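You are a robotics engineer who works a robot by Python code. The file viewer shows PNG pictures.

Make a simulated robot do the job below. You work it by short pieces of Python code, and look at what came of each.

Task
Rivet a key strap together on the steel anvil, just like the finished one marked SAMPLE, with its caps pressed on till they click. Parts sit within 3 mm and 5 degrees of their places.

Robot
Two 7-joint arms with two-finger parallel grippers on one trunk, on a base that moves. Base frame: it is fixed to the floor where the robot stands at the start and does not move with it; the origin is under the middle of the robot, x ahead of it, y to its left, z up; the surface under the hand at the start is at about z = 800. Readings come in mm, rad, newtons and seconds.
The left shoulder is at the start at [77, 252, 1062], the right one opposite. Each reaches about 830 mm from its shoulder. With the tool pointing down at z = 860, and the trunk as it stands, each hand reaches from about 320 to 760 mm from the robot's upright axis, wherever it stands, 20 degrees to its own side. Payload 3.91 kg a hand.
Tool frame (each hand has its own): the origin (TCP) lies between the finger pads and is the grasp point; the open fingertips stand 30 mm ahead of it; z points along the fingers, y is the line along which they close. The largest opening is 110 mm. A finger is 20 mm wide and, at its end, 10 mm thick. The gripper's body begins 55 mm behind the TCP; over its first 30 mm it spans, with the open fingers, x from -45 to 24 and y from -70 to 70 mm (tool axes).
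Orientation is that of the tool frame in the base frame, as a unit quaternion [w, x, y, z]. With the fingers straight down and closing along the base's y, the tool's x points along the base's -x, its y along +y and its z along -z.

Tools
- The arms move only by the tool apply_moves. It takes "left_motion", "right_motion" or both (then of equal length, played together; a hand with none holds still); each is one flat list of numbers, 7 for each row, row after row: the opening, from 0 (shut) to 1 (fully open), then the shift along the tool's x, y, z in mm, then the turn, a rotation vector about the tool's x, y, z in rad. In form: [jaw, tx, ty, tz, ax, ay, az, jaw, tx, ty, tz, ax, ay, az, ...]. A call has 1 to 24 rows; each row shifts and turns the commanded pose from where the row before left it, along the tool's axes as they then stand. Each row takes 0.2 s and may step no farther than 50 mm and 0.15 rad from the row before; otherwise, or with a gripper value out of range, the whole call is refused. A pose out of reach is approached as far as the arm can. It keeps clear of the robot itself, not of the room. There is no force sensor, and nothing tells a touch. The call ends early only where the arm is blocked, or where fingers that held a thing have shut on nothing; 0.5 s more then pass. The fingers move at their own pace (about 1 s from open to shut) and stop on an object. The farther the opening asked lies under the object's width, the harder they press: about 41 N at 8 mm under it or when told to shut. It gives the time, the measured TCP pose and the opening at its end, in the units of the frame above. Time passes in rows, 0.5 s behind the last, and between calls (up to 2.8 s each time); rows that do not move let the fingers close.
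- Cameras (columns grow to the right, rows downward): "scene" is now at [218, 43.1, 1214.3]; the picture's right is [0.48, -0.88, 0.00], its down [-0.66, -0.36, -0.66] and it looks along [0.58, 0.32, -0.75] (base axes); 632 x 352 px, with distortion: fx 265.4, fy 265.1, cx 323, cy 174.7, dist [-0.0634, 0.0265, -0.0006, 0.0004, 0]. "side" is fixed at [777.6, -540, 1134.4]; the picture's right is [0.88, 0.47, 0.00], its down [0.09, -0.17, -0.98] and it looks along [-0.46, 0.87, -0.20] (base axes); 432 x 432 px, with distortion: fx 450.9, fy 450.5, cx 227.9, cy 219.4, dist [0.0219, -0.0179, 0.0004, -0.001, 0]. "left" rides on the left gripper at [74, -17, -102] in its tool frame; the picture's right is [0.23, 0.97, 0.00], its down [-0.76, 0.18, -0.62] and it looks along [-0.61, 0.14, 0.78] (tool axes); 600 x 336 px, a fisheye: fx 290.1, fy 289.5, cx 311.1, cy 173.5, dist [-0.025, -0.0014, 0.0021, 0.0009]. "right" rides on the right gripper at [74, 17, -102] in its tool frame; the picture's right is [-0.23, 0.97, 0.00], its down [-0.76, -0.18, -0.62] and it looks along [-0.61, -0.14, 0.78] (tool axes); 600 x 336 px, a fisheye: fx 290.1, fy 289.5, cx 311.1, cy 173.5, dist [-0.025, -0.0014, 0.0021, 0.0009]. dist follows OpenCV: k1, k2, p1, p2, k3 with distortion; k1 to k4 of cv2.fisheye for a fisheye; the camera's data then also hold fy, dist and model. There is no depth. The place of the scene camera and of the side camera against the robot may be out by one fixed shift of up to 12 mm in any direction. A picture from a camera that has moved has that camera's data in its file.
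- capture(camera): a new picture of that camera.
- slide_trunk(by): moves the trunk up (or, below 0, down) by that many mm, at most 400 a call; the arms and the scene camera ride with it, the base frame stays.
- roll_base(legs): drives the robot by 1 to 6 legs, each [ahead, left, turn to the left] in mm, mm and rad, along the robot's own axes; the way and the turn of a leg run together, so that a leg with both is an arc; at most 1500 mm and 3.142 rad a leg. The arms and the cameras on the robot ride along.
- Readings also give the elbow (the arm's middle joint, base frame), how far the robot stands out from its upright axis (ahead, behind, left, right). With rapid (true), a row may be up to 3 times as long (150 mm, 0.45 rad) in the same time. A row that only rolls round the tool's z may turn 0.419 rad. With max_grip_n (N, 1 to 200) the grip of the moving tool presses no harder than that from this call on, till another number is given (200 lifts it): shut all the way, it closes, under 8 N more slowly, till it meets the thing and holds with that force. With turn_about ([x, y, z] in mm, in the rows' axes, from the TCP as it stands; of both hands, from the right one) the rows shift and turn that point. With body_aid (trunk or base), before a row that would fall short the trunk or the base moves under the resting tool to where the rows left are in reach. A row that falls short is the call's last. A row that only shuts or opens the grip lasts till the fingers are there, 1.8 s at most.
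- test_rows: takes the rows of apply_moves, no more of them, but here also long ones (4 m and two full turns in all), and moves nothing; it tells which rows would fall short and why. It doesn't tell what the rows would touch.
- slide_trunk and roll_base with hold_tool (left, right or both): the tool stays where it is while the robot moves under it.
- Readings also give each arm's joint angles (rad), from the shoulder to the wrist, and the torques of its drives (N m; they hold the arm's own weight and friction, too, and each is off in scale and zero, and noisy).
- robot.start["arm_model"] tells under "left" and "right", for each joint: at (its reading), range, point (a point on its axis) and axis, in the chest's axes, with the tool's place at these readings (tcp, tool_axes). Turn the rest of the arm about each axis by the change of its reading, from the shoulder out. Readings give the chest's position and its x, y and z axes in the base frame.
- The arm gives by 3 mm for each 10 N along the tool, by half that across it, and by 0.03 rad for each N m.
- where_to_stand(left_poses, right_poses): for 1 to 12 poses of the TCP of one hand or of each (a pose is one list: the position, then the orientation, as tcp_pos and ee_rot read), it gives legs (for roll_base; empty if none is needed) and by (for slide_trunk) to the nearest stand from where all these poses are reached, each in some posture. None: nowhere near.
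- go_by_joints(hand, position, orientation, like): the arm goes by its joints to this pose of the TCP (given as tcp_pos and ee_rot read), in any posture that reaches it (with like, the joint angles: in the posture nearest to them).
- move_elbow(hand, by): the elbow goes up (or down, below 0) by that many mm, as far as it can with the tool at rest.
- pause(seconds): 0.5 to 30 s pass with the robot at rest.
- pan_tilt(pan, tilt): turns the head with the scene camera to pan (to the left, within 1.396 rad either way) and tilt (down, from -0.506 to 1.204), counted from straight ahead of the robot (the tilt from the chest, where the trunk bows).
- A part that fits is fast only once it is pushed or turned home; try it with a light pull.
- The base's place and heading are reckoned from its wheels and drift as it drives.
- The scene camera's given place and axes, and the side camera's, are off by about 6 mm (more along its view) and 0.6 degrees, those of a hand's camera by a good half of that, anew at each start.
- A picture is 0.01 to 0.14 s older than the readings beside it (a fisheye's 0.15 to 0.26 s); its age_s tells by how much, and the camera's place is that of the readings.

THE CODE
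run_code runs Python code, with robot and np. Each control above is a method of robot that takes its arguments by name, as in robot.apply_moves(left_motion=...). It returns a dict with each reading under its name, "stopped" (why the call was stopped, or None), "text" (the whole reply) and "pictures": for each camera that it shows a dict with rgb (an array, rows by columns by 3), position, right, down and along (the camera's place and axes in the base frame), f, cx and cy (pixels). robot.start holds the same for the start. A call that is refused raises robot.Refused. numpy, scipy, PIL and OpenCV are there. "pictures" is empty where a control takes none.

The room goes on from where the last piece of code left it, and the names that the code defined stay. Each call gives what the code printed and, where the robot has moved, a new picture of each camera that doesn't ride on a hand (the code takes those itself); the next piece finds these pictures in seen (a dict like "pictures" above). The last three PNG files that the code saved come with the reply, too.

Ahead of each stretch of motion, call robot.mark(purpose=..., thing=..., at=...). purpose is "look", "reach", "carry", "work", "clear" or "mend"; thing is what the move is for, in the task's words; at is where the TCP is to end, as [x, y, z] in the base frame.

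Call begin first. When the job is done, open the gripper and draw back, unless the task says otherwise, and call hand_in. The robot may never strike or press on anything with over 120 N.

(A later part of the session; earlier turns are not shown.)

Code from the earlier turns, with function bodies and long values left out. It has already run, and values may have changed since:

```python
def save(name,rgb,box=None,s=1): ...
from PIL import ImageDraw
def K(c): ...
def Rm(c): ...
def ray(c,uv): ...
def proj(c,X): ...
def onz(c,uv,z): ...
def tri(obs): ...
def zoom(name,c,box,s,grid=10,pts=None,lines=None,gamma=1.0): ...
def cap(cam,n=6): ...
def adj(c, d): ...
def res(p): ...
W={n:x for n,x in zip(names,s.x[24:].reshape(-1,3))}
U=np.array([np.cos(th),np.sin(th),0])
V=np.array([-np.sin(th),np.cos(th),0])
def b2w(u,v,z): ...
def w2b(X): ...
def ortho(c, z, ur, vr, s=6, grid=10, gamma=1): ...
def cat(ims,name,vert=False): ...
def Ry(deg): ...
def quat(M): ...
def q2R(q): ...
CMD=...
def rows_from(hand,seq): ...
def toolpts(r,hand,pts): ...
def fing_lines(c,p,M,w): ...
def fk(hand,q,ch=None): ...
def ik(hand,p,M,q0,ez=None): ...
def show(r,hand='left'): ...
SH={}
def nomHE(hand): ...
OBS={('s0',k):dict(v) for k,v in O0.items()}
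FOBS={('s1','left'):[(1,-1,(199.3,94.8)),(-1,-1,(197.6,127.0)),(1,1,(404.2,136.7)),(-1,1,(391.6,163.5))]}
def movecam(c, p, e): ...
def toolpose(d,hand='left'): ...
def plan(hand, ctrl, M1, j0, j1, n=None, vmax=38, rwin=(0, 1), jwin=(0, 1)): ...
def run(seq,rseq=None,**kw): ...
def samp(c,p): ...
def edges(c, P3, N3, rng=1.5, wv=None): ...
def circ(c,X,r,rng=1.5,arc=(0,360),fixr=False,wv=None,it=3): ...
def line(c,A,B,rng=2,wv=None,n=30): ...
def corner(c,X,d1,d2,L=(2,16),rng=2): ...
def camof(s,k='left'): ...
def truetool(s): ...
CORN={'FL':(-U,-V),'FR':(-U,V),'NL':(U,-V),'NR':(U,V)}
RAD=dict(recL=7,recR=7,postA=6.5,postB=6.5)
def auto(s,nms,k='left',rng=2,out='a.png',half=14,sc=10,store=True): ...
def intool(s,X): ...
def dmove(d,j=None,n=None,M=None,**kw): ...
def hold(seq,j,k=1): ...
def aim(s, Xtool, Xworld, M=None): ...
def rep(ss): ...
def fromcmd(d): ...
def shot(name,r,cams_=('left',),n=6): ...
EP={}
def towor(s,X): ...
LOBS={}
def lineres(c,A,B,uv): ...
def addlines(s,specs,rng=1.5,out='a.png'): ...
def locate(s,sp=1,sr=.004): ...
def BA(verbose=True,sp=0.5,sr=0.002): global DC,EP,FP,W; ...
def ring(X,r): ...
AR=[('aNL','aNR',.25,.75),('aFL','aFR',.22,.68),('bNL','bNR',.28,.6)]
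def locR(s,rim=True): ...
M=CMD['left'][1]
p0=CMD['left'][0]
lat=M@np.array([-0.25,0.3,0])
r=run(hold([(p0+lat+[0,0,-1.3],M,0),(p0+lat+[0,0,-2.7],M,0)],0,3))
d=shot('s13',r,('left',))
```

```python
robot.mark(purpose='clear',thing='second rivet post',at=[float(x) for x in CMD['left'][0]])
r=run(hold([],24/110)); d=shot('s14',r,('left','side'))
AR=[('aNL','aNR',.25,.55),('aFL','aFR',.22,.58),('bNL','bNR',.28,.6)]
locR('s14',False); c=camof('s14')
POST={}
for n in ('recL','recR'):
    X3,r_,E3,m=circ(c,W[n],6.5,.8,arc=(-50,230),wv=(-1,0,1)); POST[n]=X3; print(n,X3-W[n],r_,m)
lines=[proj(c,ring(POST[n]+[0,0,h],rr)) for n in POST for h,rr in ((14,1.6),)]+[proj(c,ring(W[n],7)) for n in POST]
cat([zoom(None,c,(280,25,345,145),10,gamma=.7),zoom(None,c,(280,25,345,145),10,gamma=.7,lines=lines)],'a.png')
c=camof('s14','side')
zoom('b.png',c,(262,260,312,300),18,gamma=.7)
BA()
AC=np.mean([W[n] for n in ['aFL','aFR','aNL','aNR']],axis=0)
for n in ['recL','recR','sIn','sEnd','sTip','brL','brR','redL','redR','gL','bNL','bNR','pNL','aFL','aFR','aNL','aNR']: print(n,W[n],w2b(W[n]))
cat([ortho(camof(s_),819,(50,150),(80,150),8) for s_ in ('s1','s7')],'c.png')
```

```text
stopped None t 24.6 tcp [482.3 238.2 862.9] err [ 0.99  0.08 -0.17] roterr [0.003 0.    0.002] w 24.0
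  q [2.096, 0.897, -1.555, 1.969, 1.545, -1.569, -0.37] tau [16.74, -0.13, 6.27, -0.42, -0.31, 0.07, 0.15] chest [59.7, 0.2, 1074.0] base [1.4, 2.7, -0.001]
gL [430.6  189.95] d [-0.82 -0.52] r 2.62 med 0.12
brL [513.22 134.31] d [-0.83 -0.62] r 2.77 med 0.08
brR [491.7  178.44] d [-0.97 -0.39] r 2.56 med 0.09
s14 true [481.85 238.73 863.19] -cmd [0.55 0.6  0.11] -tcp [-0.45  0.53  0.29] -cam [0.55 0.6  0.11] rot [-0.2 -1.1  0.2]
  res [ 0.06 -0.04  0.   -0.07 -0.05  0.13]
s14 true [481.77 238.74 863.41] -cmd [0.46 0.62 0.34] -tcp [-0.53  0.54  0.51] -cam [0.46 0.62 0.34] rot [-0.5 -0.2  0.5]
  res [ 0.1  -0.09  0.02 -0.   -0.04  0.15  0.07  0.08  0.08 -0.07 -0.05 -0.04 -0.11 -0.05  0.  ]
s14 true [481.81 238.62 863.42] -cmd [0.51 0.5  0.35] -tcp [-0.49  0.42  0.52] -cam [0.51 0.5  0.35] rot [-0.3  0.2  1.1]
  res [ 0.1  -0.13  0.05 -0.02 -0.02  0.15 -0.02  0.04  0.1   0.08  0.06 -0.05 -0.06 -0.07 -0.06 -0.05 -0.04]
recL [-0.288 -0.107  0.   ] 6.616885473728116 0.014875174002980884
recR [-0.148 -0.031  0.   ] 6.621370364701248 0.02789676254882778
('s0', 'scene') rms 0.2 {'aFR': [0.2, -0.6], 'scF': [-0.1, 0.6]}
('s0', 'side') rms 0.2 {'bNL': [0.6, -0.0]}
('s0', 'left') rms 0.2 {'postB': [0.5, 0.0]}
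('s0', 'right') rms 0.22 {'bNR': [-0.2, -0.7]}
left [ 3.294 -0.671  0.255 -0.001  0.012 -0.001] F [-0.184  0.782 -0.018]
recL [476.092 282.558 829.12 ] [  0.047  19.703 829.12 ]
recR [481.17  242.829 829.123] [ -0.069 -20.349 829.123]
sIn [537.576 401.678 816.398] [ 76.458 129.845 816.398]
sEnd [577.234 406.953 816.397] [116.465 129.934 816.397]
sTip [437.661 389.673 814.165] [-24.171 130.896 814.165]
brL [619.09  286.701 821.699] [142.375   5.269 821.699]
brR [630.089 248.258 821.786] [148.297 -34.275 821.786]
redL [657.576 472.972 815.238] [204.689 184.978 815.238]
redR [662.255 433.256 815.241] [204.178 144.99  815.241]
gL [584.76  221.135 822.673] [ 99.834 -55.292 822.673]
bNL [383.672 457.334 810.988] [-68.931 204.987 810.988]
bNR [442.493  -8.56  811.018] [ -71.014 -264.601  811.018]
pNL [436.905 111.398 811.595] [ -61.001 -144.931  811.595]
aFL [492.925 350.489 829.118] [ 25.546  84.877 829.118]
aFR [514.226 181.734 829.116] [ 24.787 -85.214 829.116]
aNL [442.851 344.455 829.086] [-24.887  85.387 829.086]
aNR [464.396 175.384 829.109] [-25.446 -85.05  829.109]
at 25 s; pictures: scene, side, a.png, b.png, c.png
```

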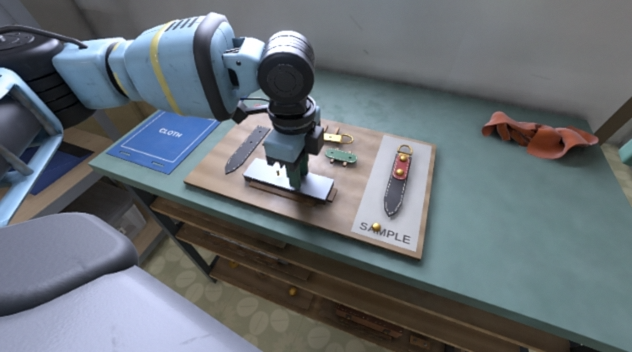

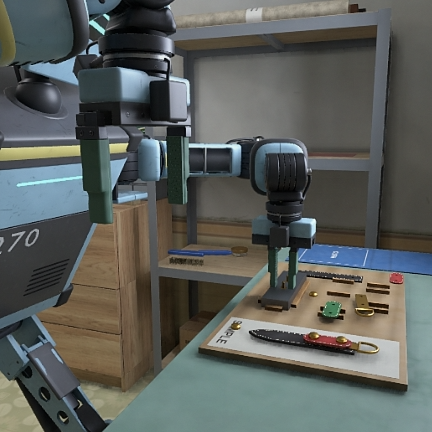

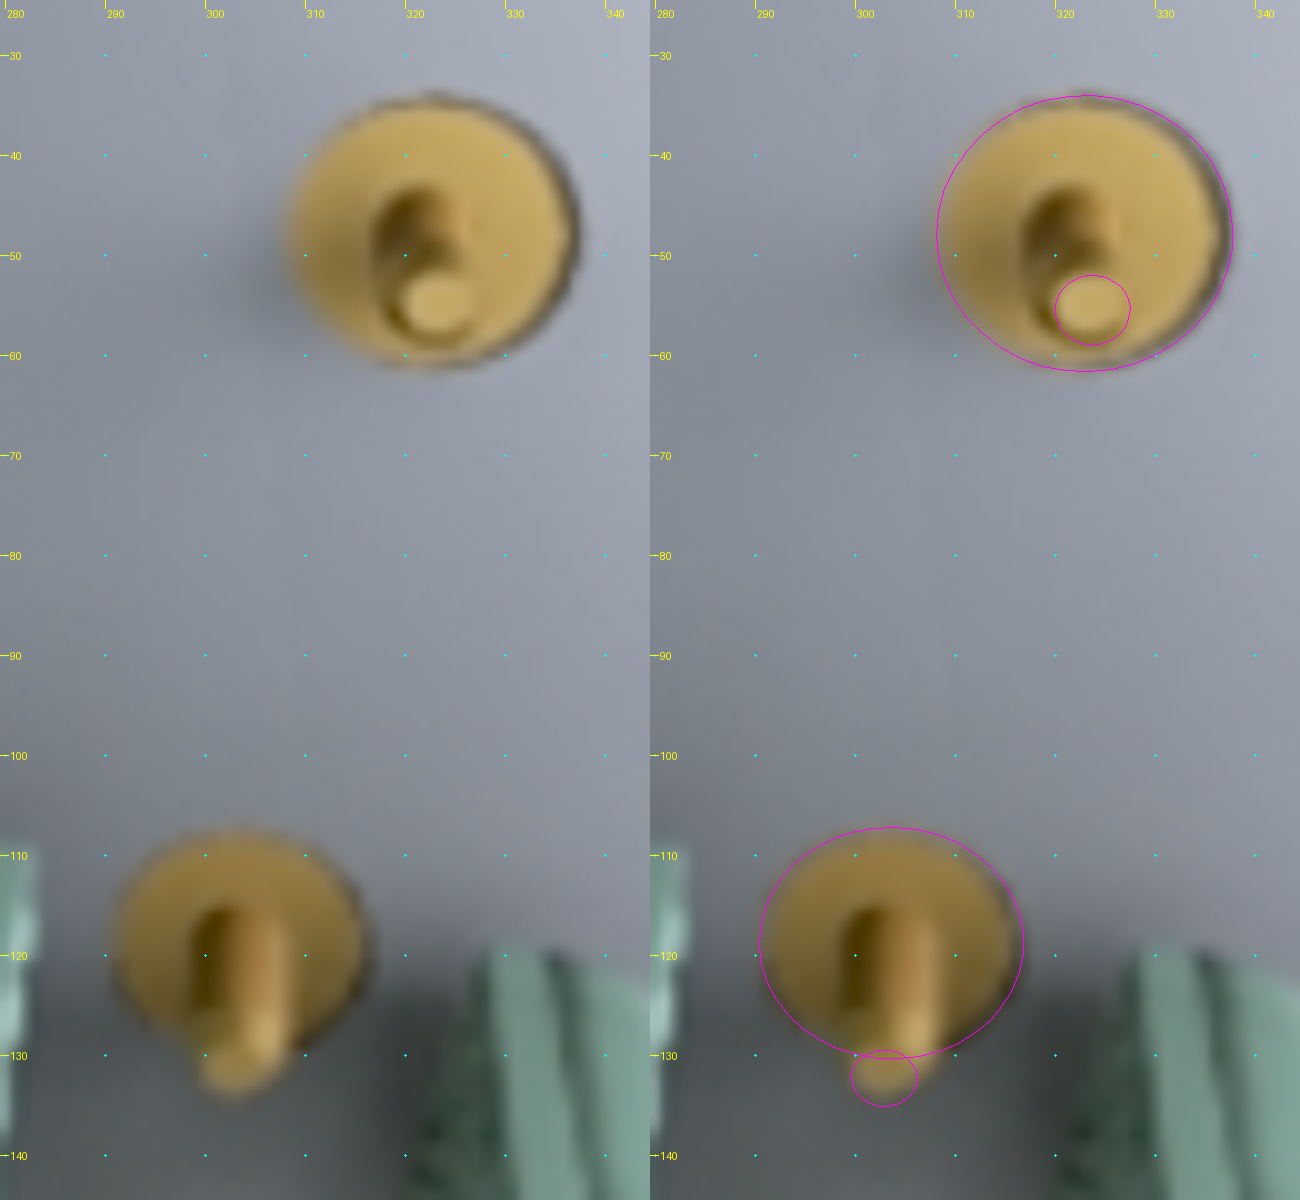

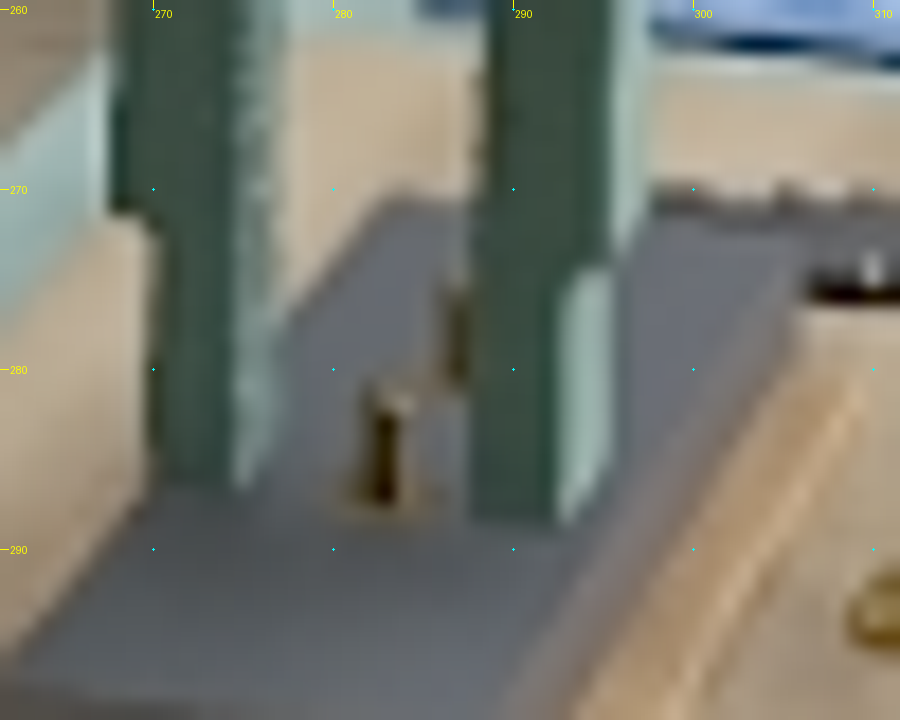

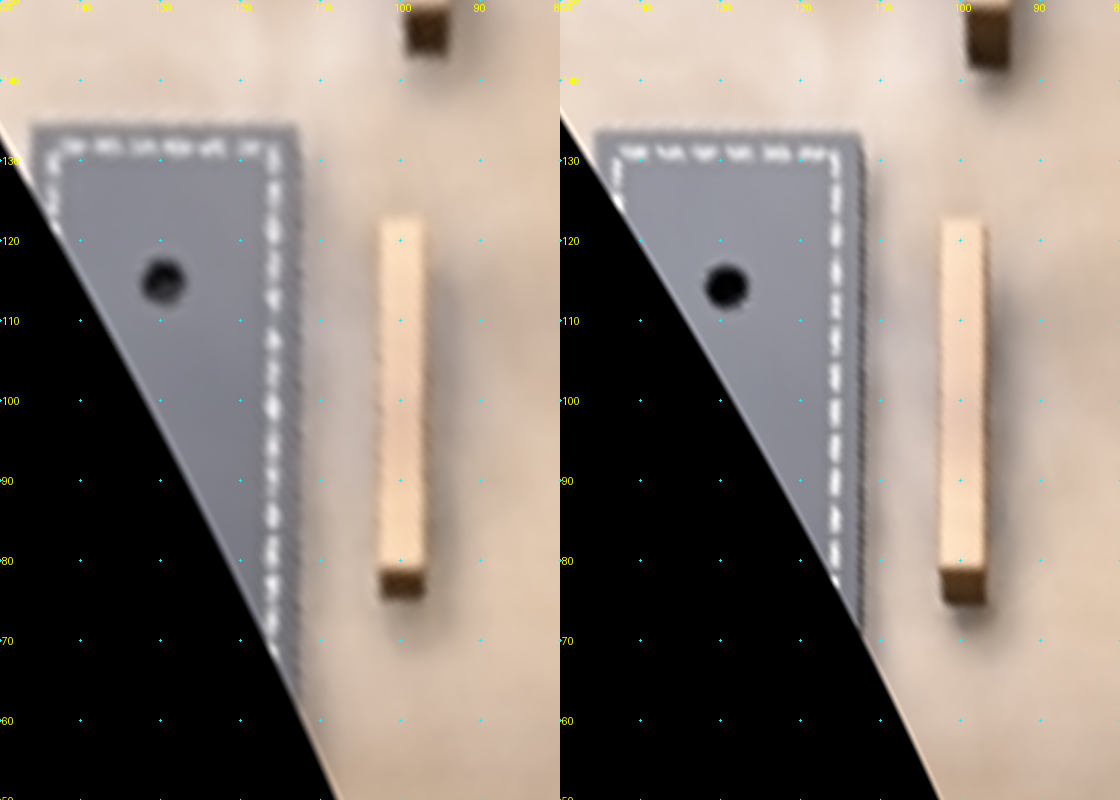

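```python
PO={n:POST[n]-0 for n in POST}
c=camof('s14')
for n in ('recL','recR'):
    X3,r_,E3,m=circ(c,W[n],6.5,.8,arc=(-50,230),wv=(-1,0,1)); PO[n]=X3-W[n]
print(PO)
ds=(W['sEnd']-W['sIn']); ys=np.degrees(np.arctan2(ds[1],ds[0])); M=Ry(ys); tgt=W['sIn']-12.5*ds/np.linalg.norm(ds); tgt[2]=843.5; print(ys,tgt)
robot.mark(purpose='reach',thing='black strap',at=[float(x) for x in tgt])
seq=plan('left',[CMD['left'][0]+[0,0,80],tgt+[0,0,85],tgt],M,24/110,50/110,rwin=(.06,.92),jwin=(.1,.7)); print(len(seq))
for q in seq[:5]: print(w2b(q[0]).round(1),np.degrees(np.arctan2(-q[1][1,0],-q[1][0,0])).round())
r=run(hold(seq,50/110,3)); d=shot('s15',r,('left','side'))
auto('s15',['sIn','sEnd','aFL','brL'],rng=2,out='c.png'); locate('s15')
zoom('a.png',d['left'],(0,0,600,336),3,grid=20)
for n in ('sIn','sEnd','sTip'): print(intool('s15',W[n]))
```

```text
{'recL': array([-0.302, -0.127,  0.   ]), 'recR': array([-0.177,  0.045,  0.   ])}
7.577246686968052 [525.186 400.03  843.5  ]
16
[ -0.5 -24.9 867. ] -83.0
[  0.4 -22.8 878.6] -82.0
[  3.7 -14.9 893.6] -74.0
[  8.8  -2.6 904.6] -66.0
[ 14.9  12.1 911.5] -58.0
stopped None t 28.5 tcp [526.6 400.  845.3] err [ 1.41 -0.03  1.8 ] roterr [ 0.002  0.    -0.   ] w 48.4
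  q [2.056, 1.114, -1.559, 1.674, 1.531, -1.52, 0.693] tau [16.01, 0.15, 6.93, -0.1, -0.24, 0.0, 0.14] chest [59.5, 0.2, 1074.9] base [1.4, 2.7, -0.001]
sIn [297.42 150.69] d [-1.11  0.42] r 2.71 med 0.06
sEnd [283.8  201.94] d [-1.51  0.04] r 2.52 med 0.07
aFL [217.4   51.29] d [-0.73  0.54] 
brL [111.06 200.25] d [ 0.47 -0.47] r 2.83 med 0.27
s15 true [525.95 399.27 843.89] -cmd [ 0.77 -0.76  0.39] -tcp [-0.65 -0.73 -1.41] -cam [ 0.77 -0.76  0.39] rot [13.7 -1.7  1.5]
  res [-0.25 -0.05  0.13  0.22  0.01 -0.04  0.06 -0.04]
[-11.746   0.469  27.54 ]
[-51.752   0.409  27.679]
[88.886  1.863 29.443]
at 29 s; pictures: scene, side, c.png, a.png
```

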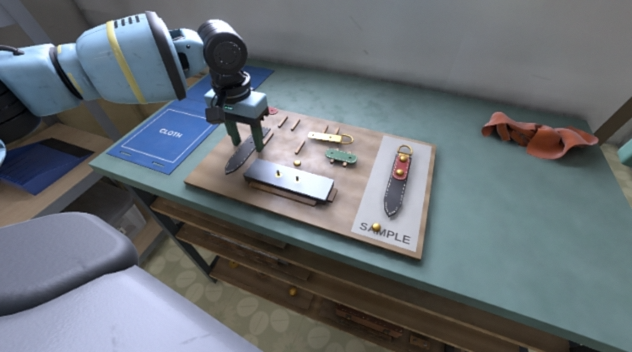

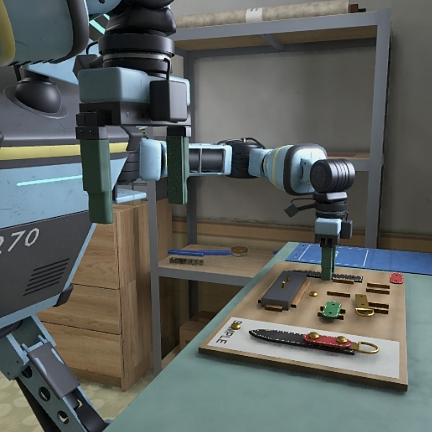

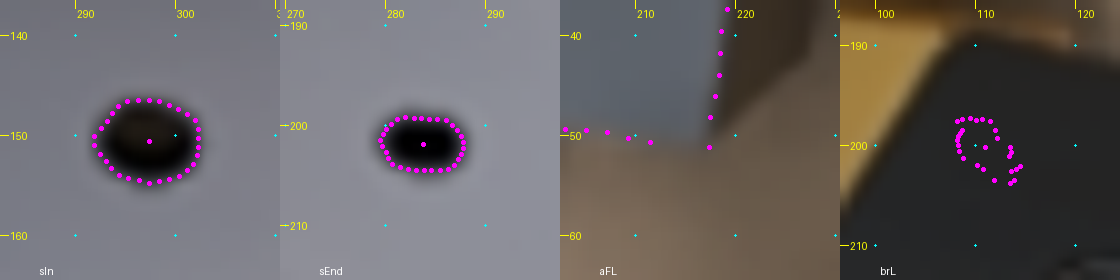

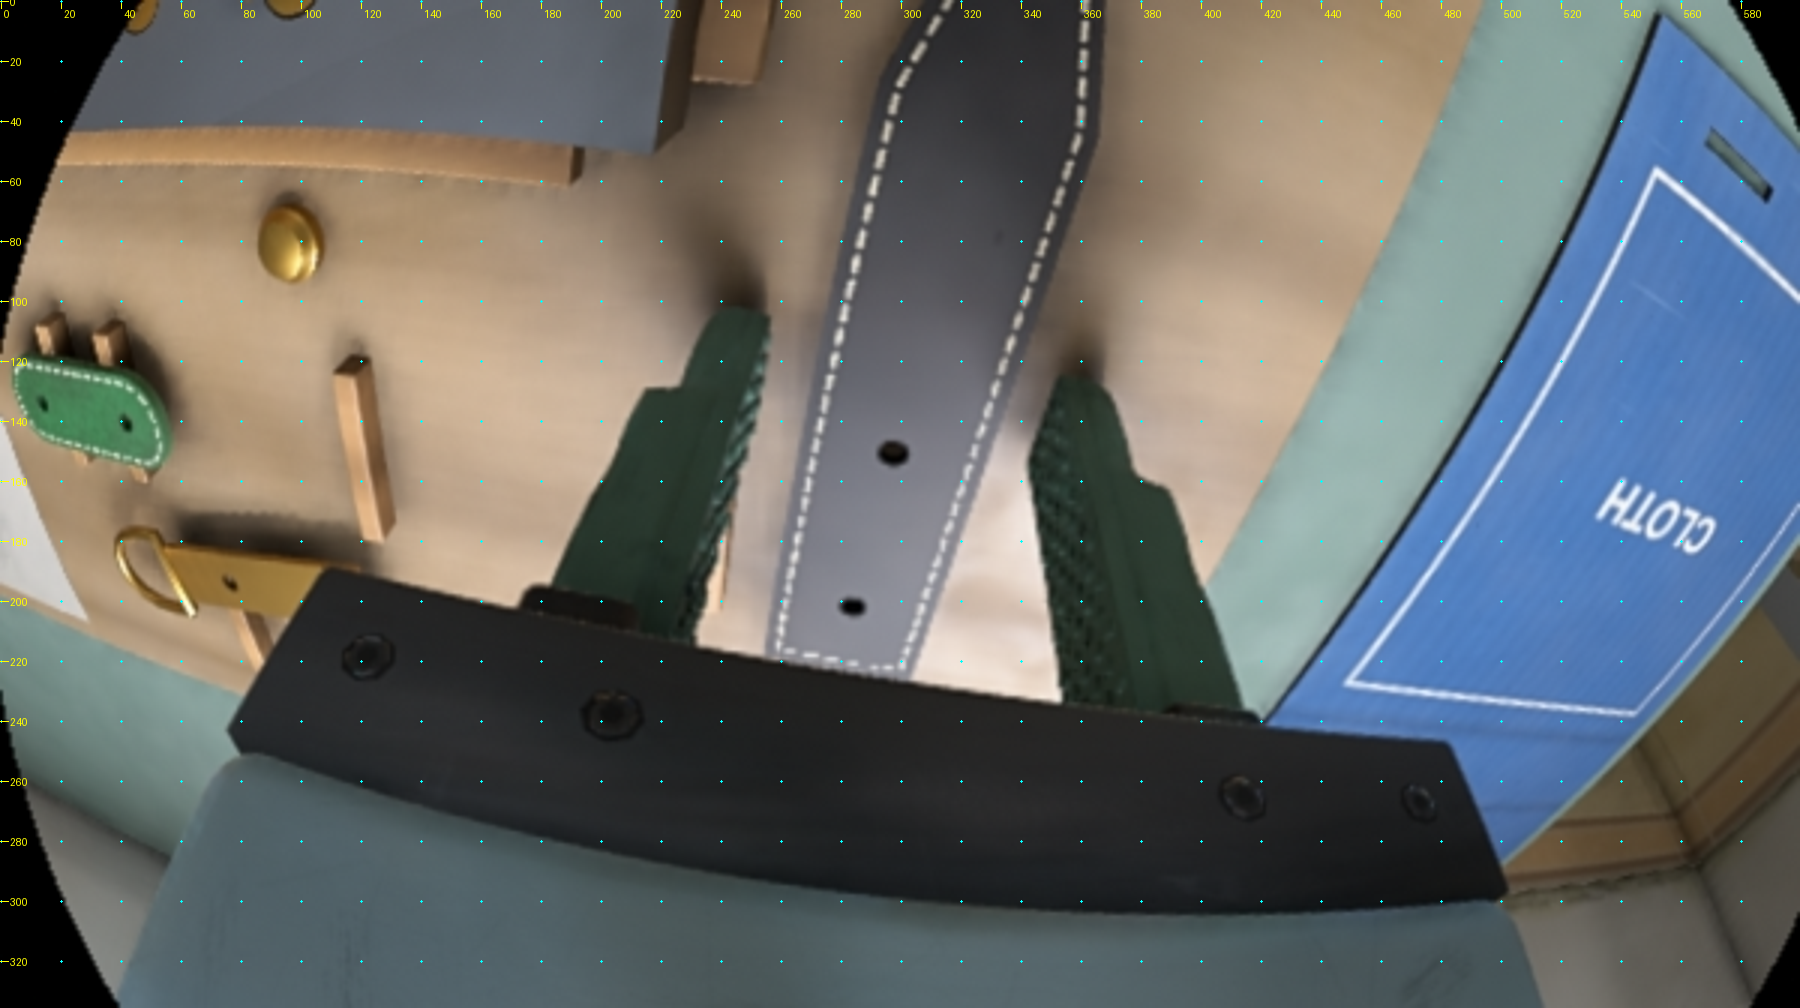

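```python
OBS[('s15','left')].pop('brL'); EP.pop('s15')
i1=auto('s15',['gL','gR','brR'],rng=2.2,out=None); locate('s15')
addlines('s15',[('aFL','aFR',.03,.6)],out=None); locate('s15')
i2=auto('s15',['gL','gR','brR','aFL','pFL'],rng=1.2,out=None); locate('s15')
cat([i1,i2],'c.png',True)
cat([ortho(camof(s_),819,(70,200),(-50,110),5) for s_ in ('s1','s7')],'a.png')
cat([zoom(None,SH['s15']['left'],(235,92,270,127),16,gamma=.7),zoom(None,SH['s15']['left'],(335,115,370,165),16,gamma=.7)],'b.png')
```

```text
gL [ 41.46 140.63] d [-0.56  1.06] r 2.39 med 0.12
gR [ 13.9  134.07] d [-0.4   1.42] r 2.33 med 0.12
brR [ 76.16 193.69] d [-1.63  1.03] r 2.70 med 0.10
s15 true [525.71 399.56 844.39] -cmd [ 0.52 -0.47  0.89] -tcp [-0.89 -0.44 -0.91] -cam [ 0.52 -0.47  0.89] rot [ 2.6 -0.9 -1.8]
  res [-0.29 -0.13  0.33  0.13 -0.03  0.08  0.01 -0.15 -0.23 -0.24  0.28  0.53]
s15 true [525.71 399.56 844.38] -cmd [ 0.53 -0.47  0.88] -tcp [-0.89 -0.44 -0.92] -cam [ 0.53 -0.47  0.88] rot [ 2.6 -0.9 -1.8]
  res [-0.29 -0.13  0.33  0.14 -0.02  0.06  0.01 -0.17 -0.24 -0.26  0.27  0.52 -0.    0.01  0.02]
gL [ 41.47 140.64] d [ 0.18 -0.06] r 2.40 med 0.12
gR [ 13.86 134.02] d [0.14 0.24] r 2.38 med 0.11
brR [ 76.16 193.69] d [-0.53 -0.17] r 2.71 med 0.09
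aFL [217.43  51.28] d [-0.04  0.01] 
pFL [ 29.45 206.68] d [-0.78 -0.21] 
s15 true [525.63 399.55 844.37] -cmd [ 0.45 -0.48  0.87] -tcp [-0.97 -0.45 -0.93] -cam [ 0.45 -0.48  0.87] rot [ 3.  -2.5 -0.7]
  res [-0.33 -0.09  0.23  0.08 -0.02  0.16 -0.06 -0.38 -0.28 -0.44  0.2   0.29  0.22  0.2   0.03 -0.03 -0.09]
at 29 s; pictures: c.png, a.png, b.png
```

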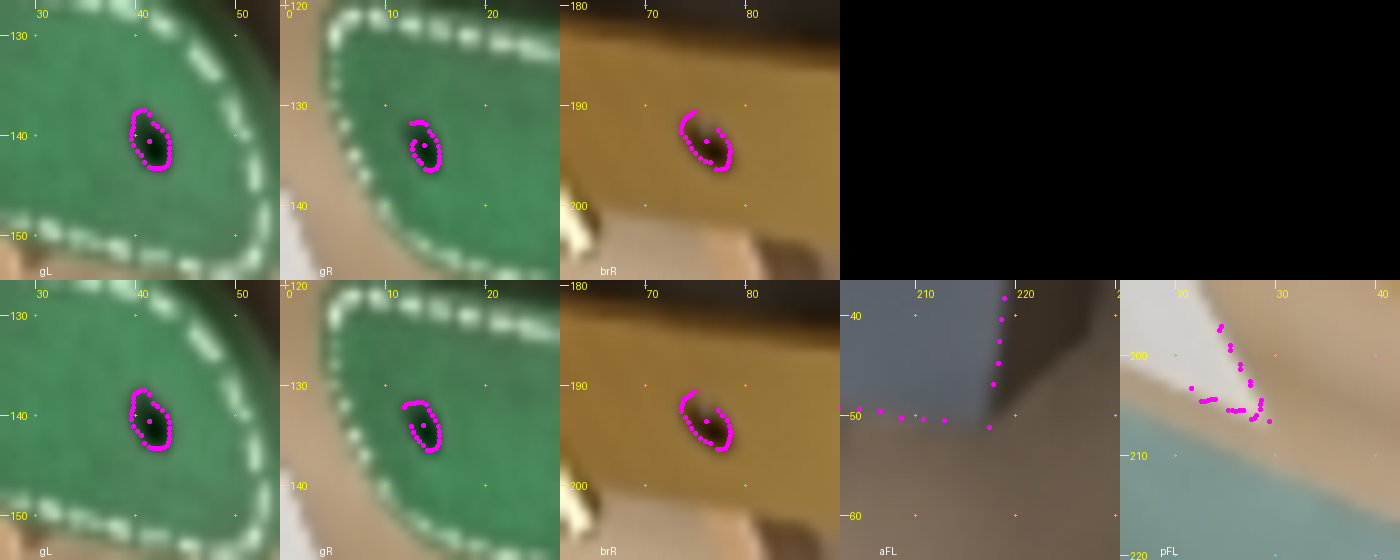

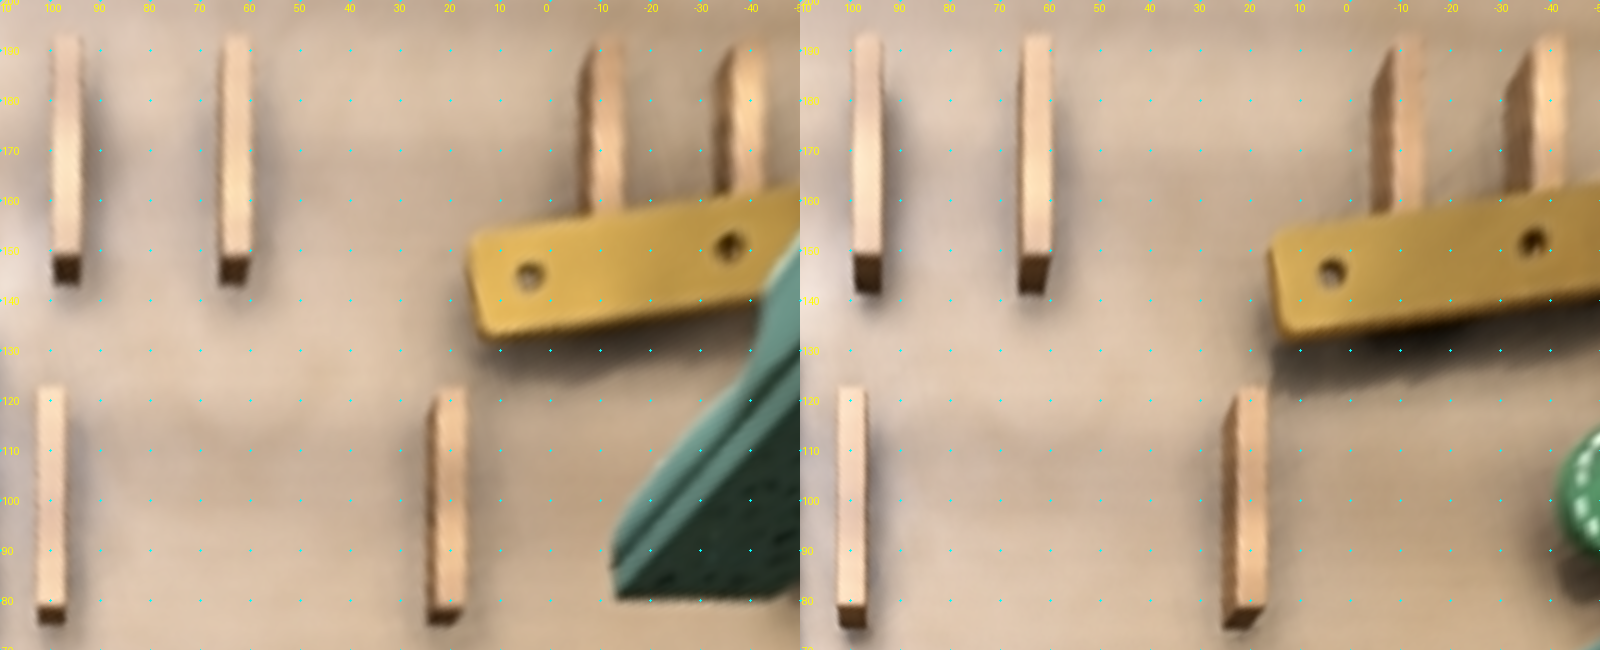

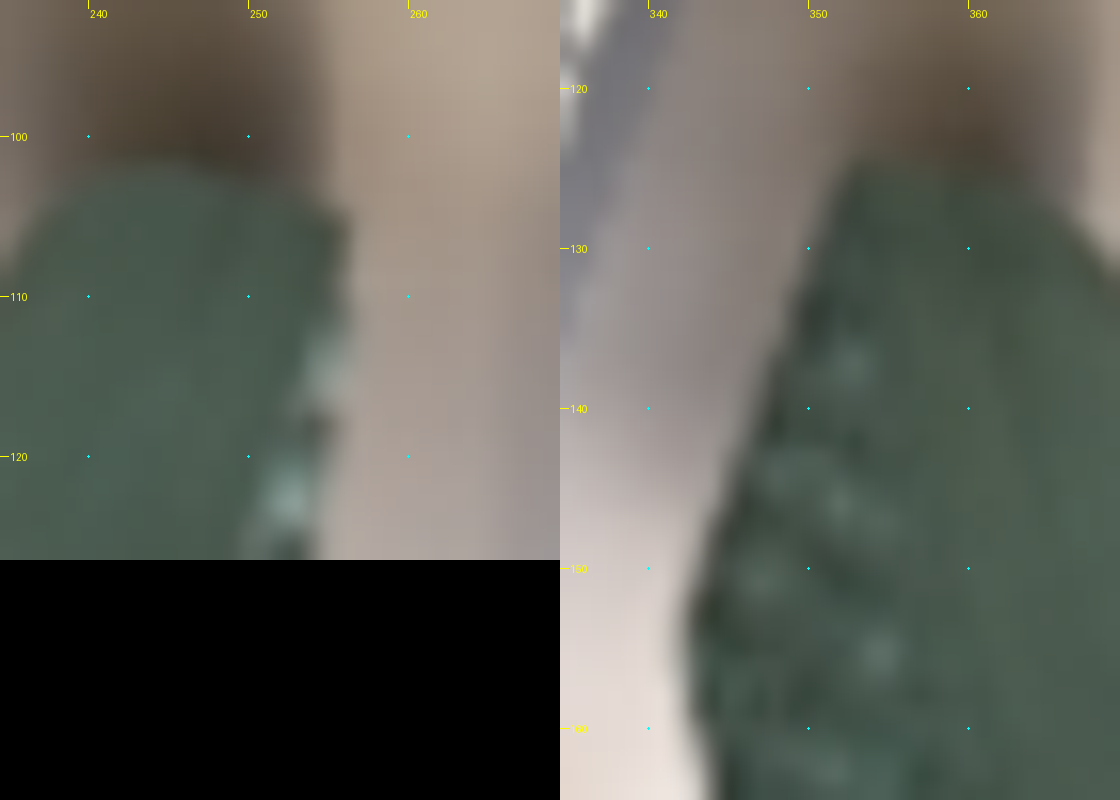

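```python
def railpt(c,X,rng=1.2):
    a,da,E0=line(c,X-2*V,X+2*V,rng,n=8); u=np.median((E0-X)@U)
    _,_,E1=line(c,X+2.8*V+2*U,X+2.8*V+22*U,rng); _,_,E2=line(c,X-2.8*V+2*U,X-2.8*V+22*U,rng)
    v1=np.median((E1-X)@V); v2=np.median((E2-X)@V)
    return X+u*U+(v1+v2)/2*V,np.vstack([E0,E1,E2]),v1-v2
def auto(s,nms,k='left',rng=2,out='a.png',half=14,sc=10,store=True,q=False):
    c=camof(s,k); ims=[]; o={}
    for n in nms:
        try:
            if n[0] in 'apb' and n[1:] in CORN: X,E=corner(c,W[n],*CORN[n[1:]],rng=rng); ex=''
            elif n[:4]=='rail': X,E,w=railpt(c,W[n],rng); ex='w %.2f'%w
            else: X,r_,E,m=circ(c,W[n],RAD.get(n,2.8),rng); ex='r %.2f med %.2f'%(r_,m)
        except Exception as e: print(n,'fail'); continue
        uv=proj(c,X); o[n]=tuple(uv)
        if not q: print(s,n,uv.round(2),'d',(X-W[n])[:2].round(2),ex)
        u,v=uv.round().astype(int); im=zoom(None,c,(u-half,v-half,u+half,v+half),sc,pts=list(proj(c,E[::2]))+[uv]); ImageDraw.Draw(im).text((40,im.height-15),n,fill=(255,255,255)); ims.append(im)
    if store: OBS.setdefault((s,k),{}).update(o)
    return cat([cat(ims[i:i+6],None) for i in range(0,len(ims),6)],out,True)
W.update(rail1=b2w(79,19.7,819),rail2=b2w(79,99.8,819),rail3=b2w(149,96.7,819),rail4=b2w(149,62.8,819))
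RL=['rail1','rail2','rail3','rail4']
ims=[auto(s_,RL,rng=1.2,out=None,sc=8) for s_ in ('s1','s5','s7')]+[cat([auto(s_,['rail1'],rng=1.2,out=None,sc=8) for s_ in ('s10','s14','s15')],None)]
cat(ims,'a.png',True)
FOBS[('s15','left')]=[(1,-1,(256.6,104.3)),(1,1,(352.3,124.0))]
for s_ in ('s11','s12','s13','s6'): OBS.pop((s_,'left'))
BA(); rep(['s15'])
for n in ('sIn','sEnd','sTip'): print(intool('s15',W[n]))
for n in ['recL','recR','sIn','sEnd','brL','brR','redL','redR','gL','bNL','pNL']+RL: print(n,W[n])
```

```text
s1 rail1 [417.19 105.82] d [-0.51  0.16] w 5.66
s1 rail2 [452.01  22.47] d [-0.08 -0.  ] w 5.01
s1 rail3 [510.29  57.58] d [0.17 0.01] w 5.37
s1 rail4 [495.73  88.71] d [-0.07 -0.14] w 5.39
s5 rail1 [422.57 136.27] d [-0.39  0.07] w 5.70
s5 rail2 [473.34  22.37] d [0.05 0.02] w 5.12
s5 rail3 [544.05  71.4 ] d [0.52 0.05] w 5.38
s5 rail4 [523.99 111.62] d [ 0.38 -0.07] w 5.52
s7 rail1 [426.3  141.23] d [-0.3   0.03] w 5.72
s7 rail2 [478.85  25.53] d [ 0.08 -0.03] w 5.13
s7 rail3 [548.71  75.12] d [ 0.32 -0.06] w 5.45
s7 rail4 [528.18 115.77] d [ 0.22 -0.14] w 5.58
s10 rail1 [448.44  80.23] d [-0.37  0.05] w 5.55
s14 rail1 [452.88  84.67] d [-0.38 -0.01] w 5.60
s15 rail1 [113.99 124.49] d [-0.2  -0.23] w 5.80
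('s0', 'scene') rms 0.2 {'aFR': [0.2, -0.6], 'scF': [-0.1, 0.6]}
('s0', 'side') rms 0.21 {'aFR': [0.5, 0.2], 'bNL': [0.6, -0.1]}
('s0', 'left') rms 0.2 {'postB': [0.5, 0.0]}
('s0', 'right') rms 0.22 {'bNR': [-0.2, -0.7], 'scF': [0.5, 0.3]}
left [ 3.342 -0.803  0.176 -0.002  0.012 -0.001] F [-0.178  0.825 -0.017]
s15 true [525.66 399.8  844.15] -cmd [ 0.48 -0.23  0.65] -tcp [-0.94 -0.2  -1.15] -cam [ 0.48 -0.23  0.65] rot [ 1.8 -0.9 -0.6]
[-12.03    0.646  27.957]
[-52.027   0.407  28.005]
[88.639  1.569 29.97 ]
recL [476.14  282.591 829.004]
recR [481.216 242.867 829.01 ]
sIn [537.528 402.066 816.206]
sEnd [577.211 407.08  816.203]
brL [619.199 286.83  821.588]
brR [630.123 248.337 821.737]
redL [657.549 473.174 815.096]
redR [662.266 433.461 815.1  ]
gL [584.953 221.241 822.54 ]
bNL [383.603 457.4   810.993]
pNL [437.02  111.43  811.653]
rail1 [553.901 293.001 819.152]
rail2 [543.37  372.202 819.939]
rail3 [613.528 378.276 819.467]
rail4 [617.238 344.7   820.001]
at 29 s; pictures: a.png
```

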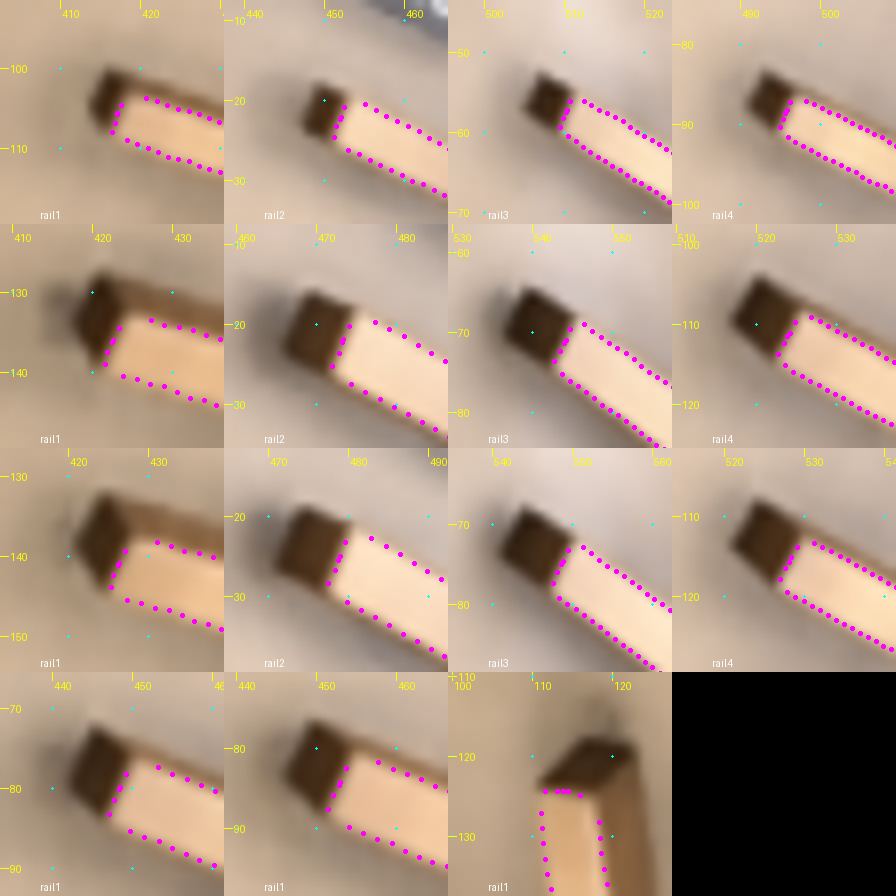

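```python
M=CMD['left'][1]; p0=CMD['left'][0]
r=run(hold([(p0+M@np.array([0,.6,2.3]),M,46/110)],0),max_grip_n=30); d=shot('s16',r,('left','side'))
EP['s16']=EP['s15'].copy()
auto('s16',['gL','gR','brR','aFL','rail1'],rng=1.6,out='c.png'); locate('s16'); addlines('s16',[('aFL','aFR',.03,.6)],out=None); locate('s16')
c=camof('s16'); H={}
for n in ('sIn','sEnd'):
    X,r_,E,m=circ(c,W[n],2.75,1.5); H[n]=intool('s16',X); print(n,X-W[n],H[n],proj(c,X),r_,m)
zoom('a.png',c,(200,60,400,235),6,gamma=.8)
```

```text
stopped None t 29.5 tcp [525.6 398.8 842.1] err [ 0.49 -1.82  0.9 ] roterr [ 0.002  0.    -0.002] w 33.1
  q [2.051, 1.115, -1.559, 1.676, 1.529, -1.517, 0.693] tau [16.02, 0.2, 6.22, -0.65, -0.3, 0.03, 0.23] chest [59.5, 0.2, 1074.9] base [1.4, 2.7, -0.001]
s16 gL [ 39.24 142.7 ] d [ 0.62 -0.13] r 2.52 med 0.08
s16 gR [ 11.74 135.87] d [ 0.61 -0.07] r 2.48 med 0.11
s16 brR [ 74.33 195.93] d [ 0.18 -0.08] r 2.69 med 0.10
s16 aFL [214.04  53.14] d [ 0.26 -0.09] 
s16 rail1 [111.32 126.95] d [ 0.48 -0.08] w 5.74
s16 true [525.42 400.41 841.63] -cmd [ 0.31 -0.21  0.43] -tcp [-0.18  1.61 -0.47] -cam [ 0.31 -0.21  0.43] rot [ 1.3 -0.6 -1.7]
  res [-0.01 -0.1  -0.05 -0.07  0.11  0.35 -0.03  0.05 -0.01 -0.07]
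s16 true [525.4  400.41 841.65] -cmd [ 0.29 -0.21  0.45] -tcp [-0.2   1.61 -0.45] -cam [ 0.29 -0.21  0.45] rot [ 1.3 -0.6 -1.7]
  res [-0.01 -0.1  -0.05 -0.07  0.11  0.35 -0.03  0.08 -0.01 -0.06 -0.03 -0.01  0.01]
sIn [-0.099 -0.139  0.   ] [-12.105  -0.098  25.452] [295.856 153.17 ] 2.729849114842087 0.09520621485774816
sEnd [-0.209  0.059  0.   ] [-52.019  -0.082  25.487] [282.861 204.715] 2.614684916013776 0.07620844489501732
at 30 s; pictures: scene, side, c.png, a.png
```

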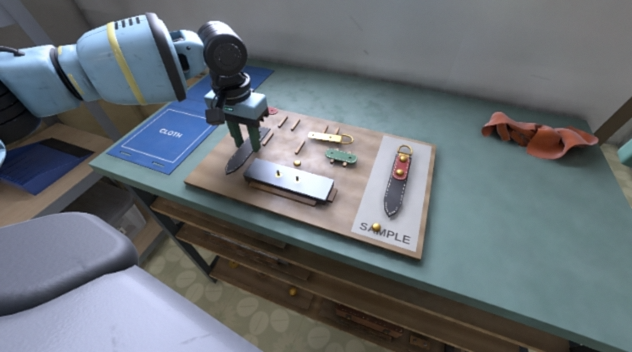

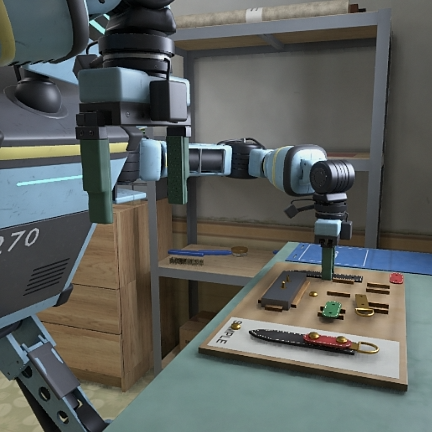

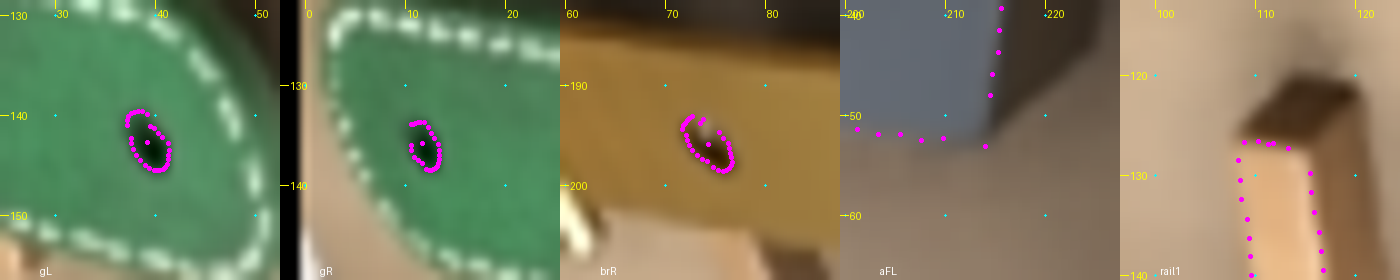

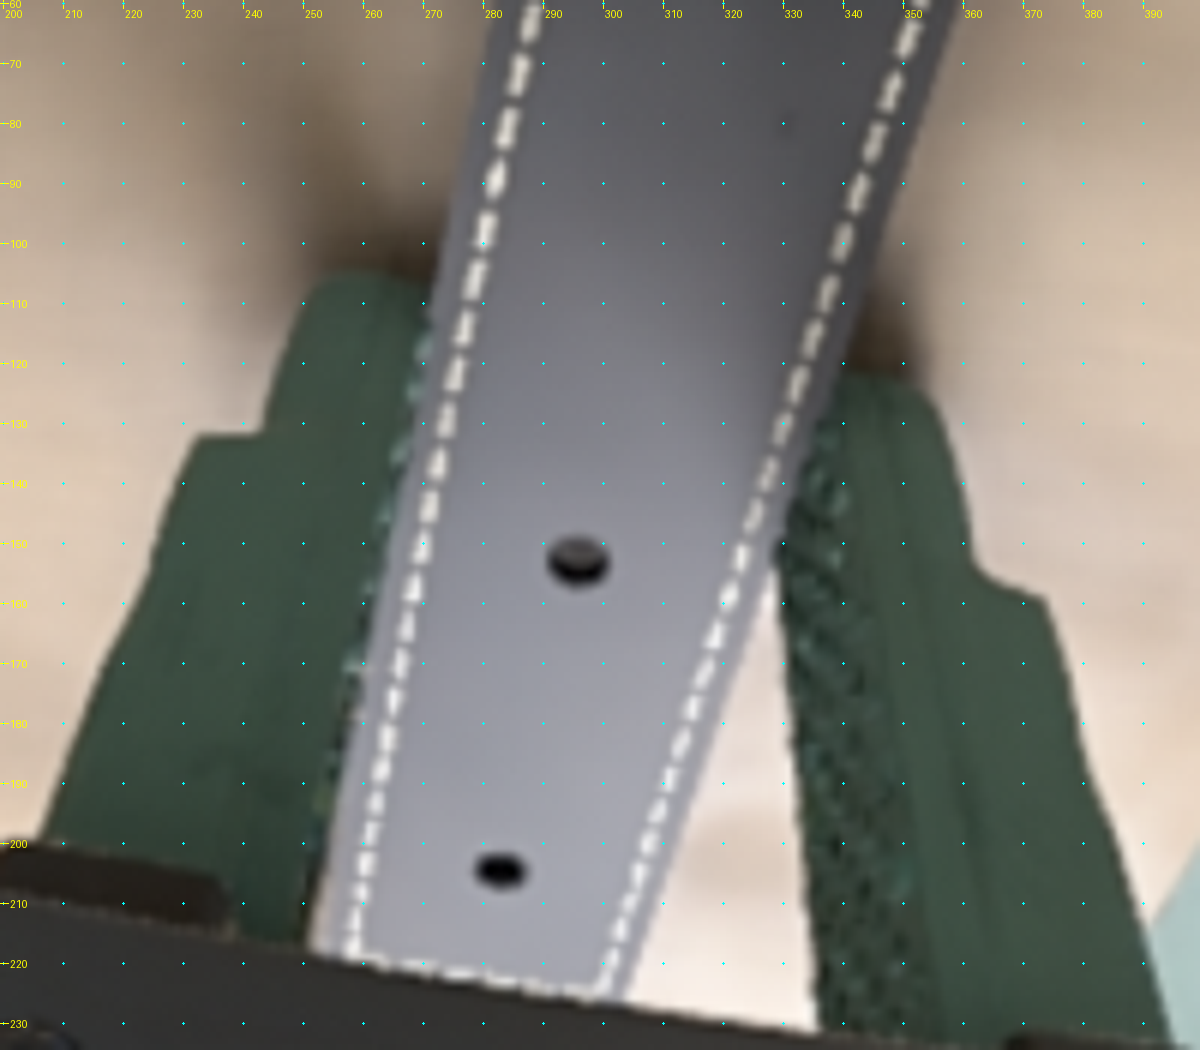

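```python
def posts(): return W['recL']+PO['recL'],W['recR']+PO['recR']
pl,pr=posts(); dv=pl-pr; YA=np.degrees(np.arctan2(dv[1],dv[0]))-180; print(YA)
M=Ry(YA); hm=(H['sIn']+H['sEnd'])/2
tgt=(pl+pr)/2+[0,0,16]-M@[hm[0],hm[1],30.4]; print(tgt)
robot.mark(purpose='carry',thing='black strap',at=[float(x) for x in tgt-[0,0,16]])
seq=plan('left',[CMD['left'][0]+[0,0,70],tgt+[0,0,35],tgt],M,0,0,rwin=(.07,.95)); print(len(seq))
print([ (w2b(q[0]).round().tolist(),round(np.degrees(np.arctan2(-q[1][1,0],-q[1][0,0])))) for q in seq])
r=run(hold(seq,0,4)); d=shot('s17',r,('left','side','scene'))
LM=['gL','brL','brR','aFL']+RL
AS=[('aNL','aNR',.02,.2),('aFL','aFR',.03,.2),('bNL','bNR',.2,.52)]
def locA(s,lm=None,ls=None,out='c.png'):
    auto(s,lm or LM,rng=2,out=None,q=True); locate(s); addlines(s,ls or AS,rng=1.2,out=None); auto(s,lm or LM,rng=1.2,out=out,q=True); locate(s)
locA('s17')
zoom('a.png',d['left'],(0,0,600,336),3,grid=20)
zoom('b.png',d['side'],(255,240,325,300),14,gamma=.7)
```

```text
-82.50831804334896
[474.347 294.488 875.407]
15
[([64.0, 130.0, 844.0], 8), ([63.0, 129.0, 853.0], 7), ([61.0, 126.0, 865.0], -1), ([57.0, 120.0, 875.0], -9), ([52.0, 112.0, 884.0], -18), ([46.0, 103.0, 890.0], -26), ([39.0, 93.0, 895.0], -34), ([33.0, 82.0, 898.0], -42), ([26.0, 71.0, 899.0], -51), ([19.0, 61.0, 898.0], -59), ([12.0, 50.0, 896.0], -67), ([5.0, 40.0, 891.0], -75), ([1.0, 34.0, 883.0], -82), ([-0.0, 32.0, 878.0], -83), ([-0.0, 32.0, 875.0], -83)]
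stopped None t 33.6 tcp [473.5 293.  875. ] err [-0.85 -1.49 -0.41] roterr [ 0.001  0.004 -0.002] w 33.0
  q [2.114, 1.042, -1.538, 1.986, 1.569, -1.592, -0.497] tau [15.8, 0.13, 6.38, -0.62, -0.27, 0.02, 0.2] chest [60.9, -0.3, 1071.5] base [1.4, 2.7, -0.001]
s17 true [474.69 293.29 874.34] -cmd [ 0.34 -1.19 -1.06] -tcp [ 1.19  0.29 -0.66] -cam [ 0.34 -1.19 -1.06] rot [-0.6  1.8 -2.5]
  res [-0.73 -0.11  0.02 -0.2   1.35  0.19  0.12  0.01 -0.08  0.07 -0.07  0.07  0.05 -0.07 -0.05  0.02]
s17 true [474.59 293.16 874.54] -cmd [ 0.24 -1.33 -0.86] -tcp [ 1.09  0.16 -0.46] -cam [ 0.24 -1.33 -0.86] rot [ 1.3  2.7 -1.8]
  res [-0.66 -0.04  0.05 -0.14  0.09  0.07  0.29 -0.    0.03  0.03 -0.04  0.1  -0.07 -0.07 -0.06  0.04 -0.05 -0.16 -0.27  0.01  0.05  0.09  0.01  0.07
  0.12]
at 34 s; pictures: scene, side, c.png, a.png, b.png
```

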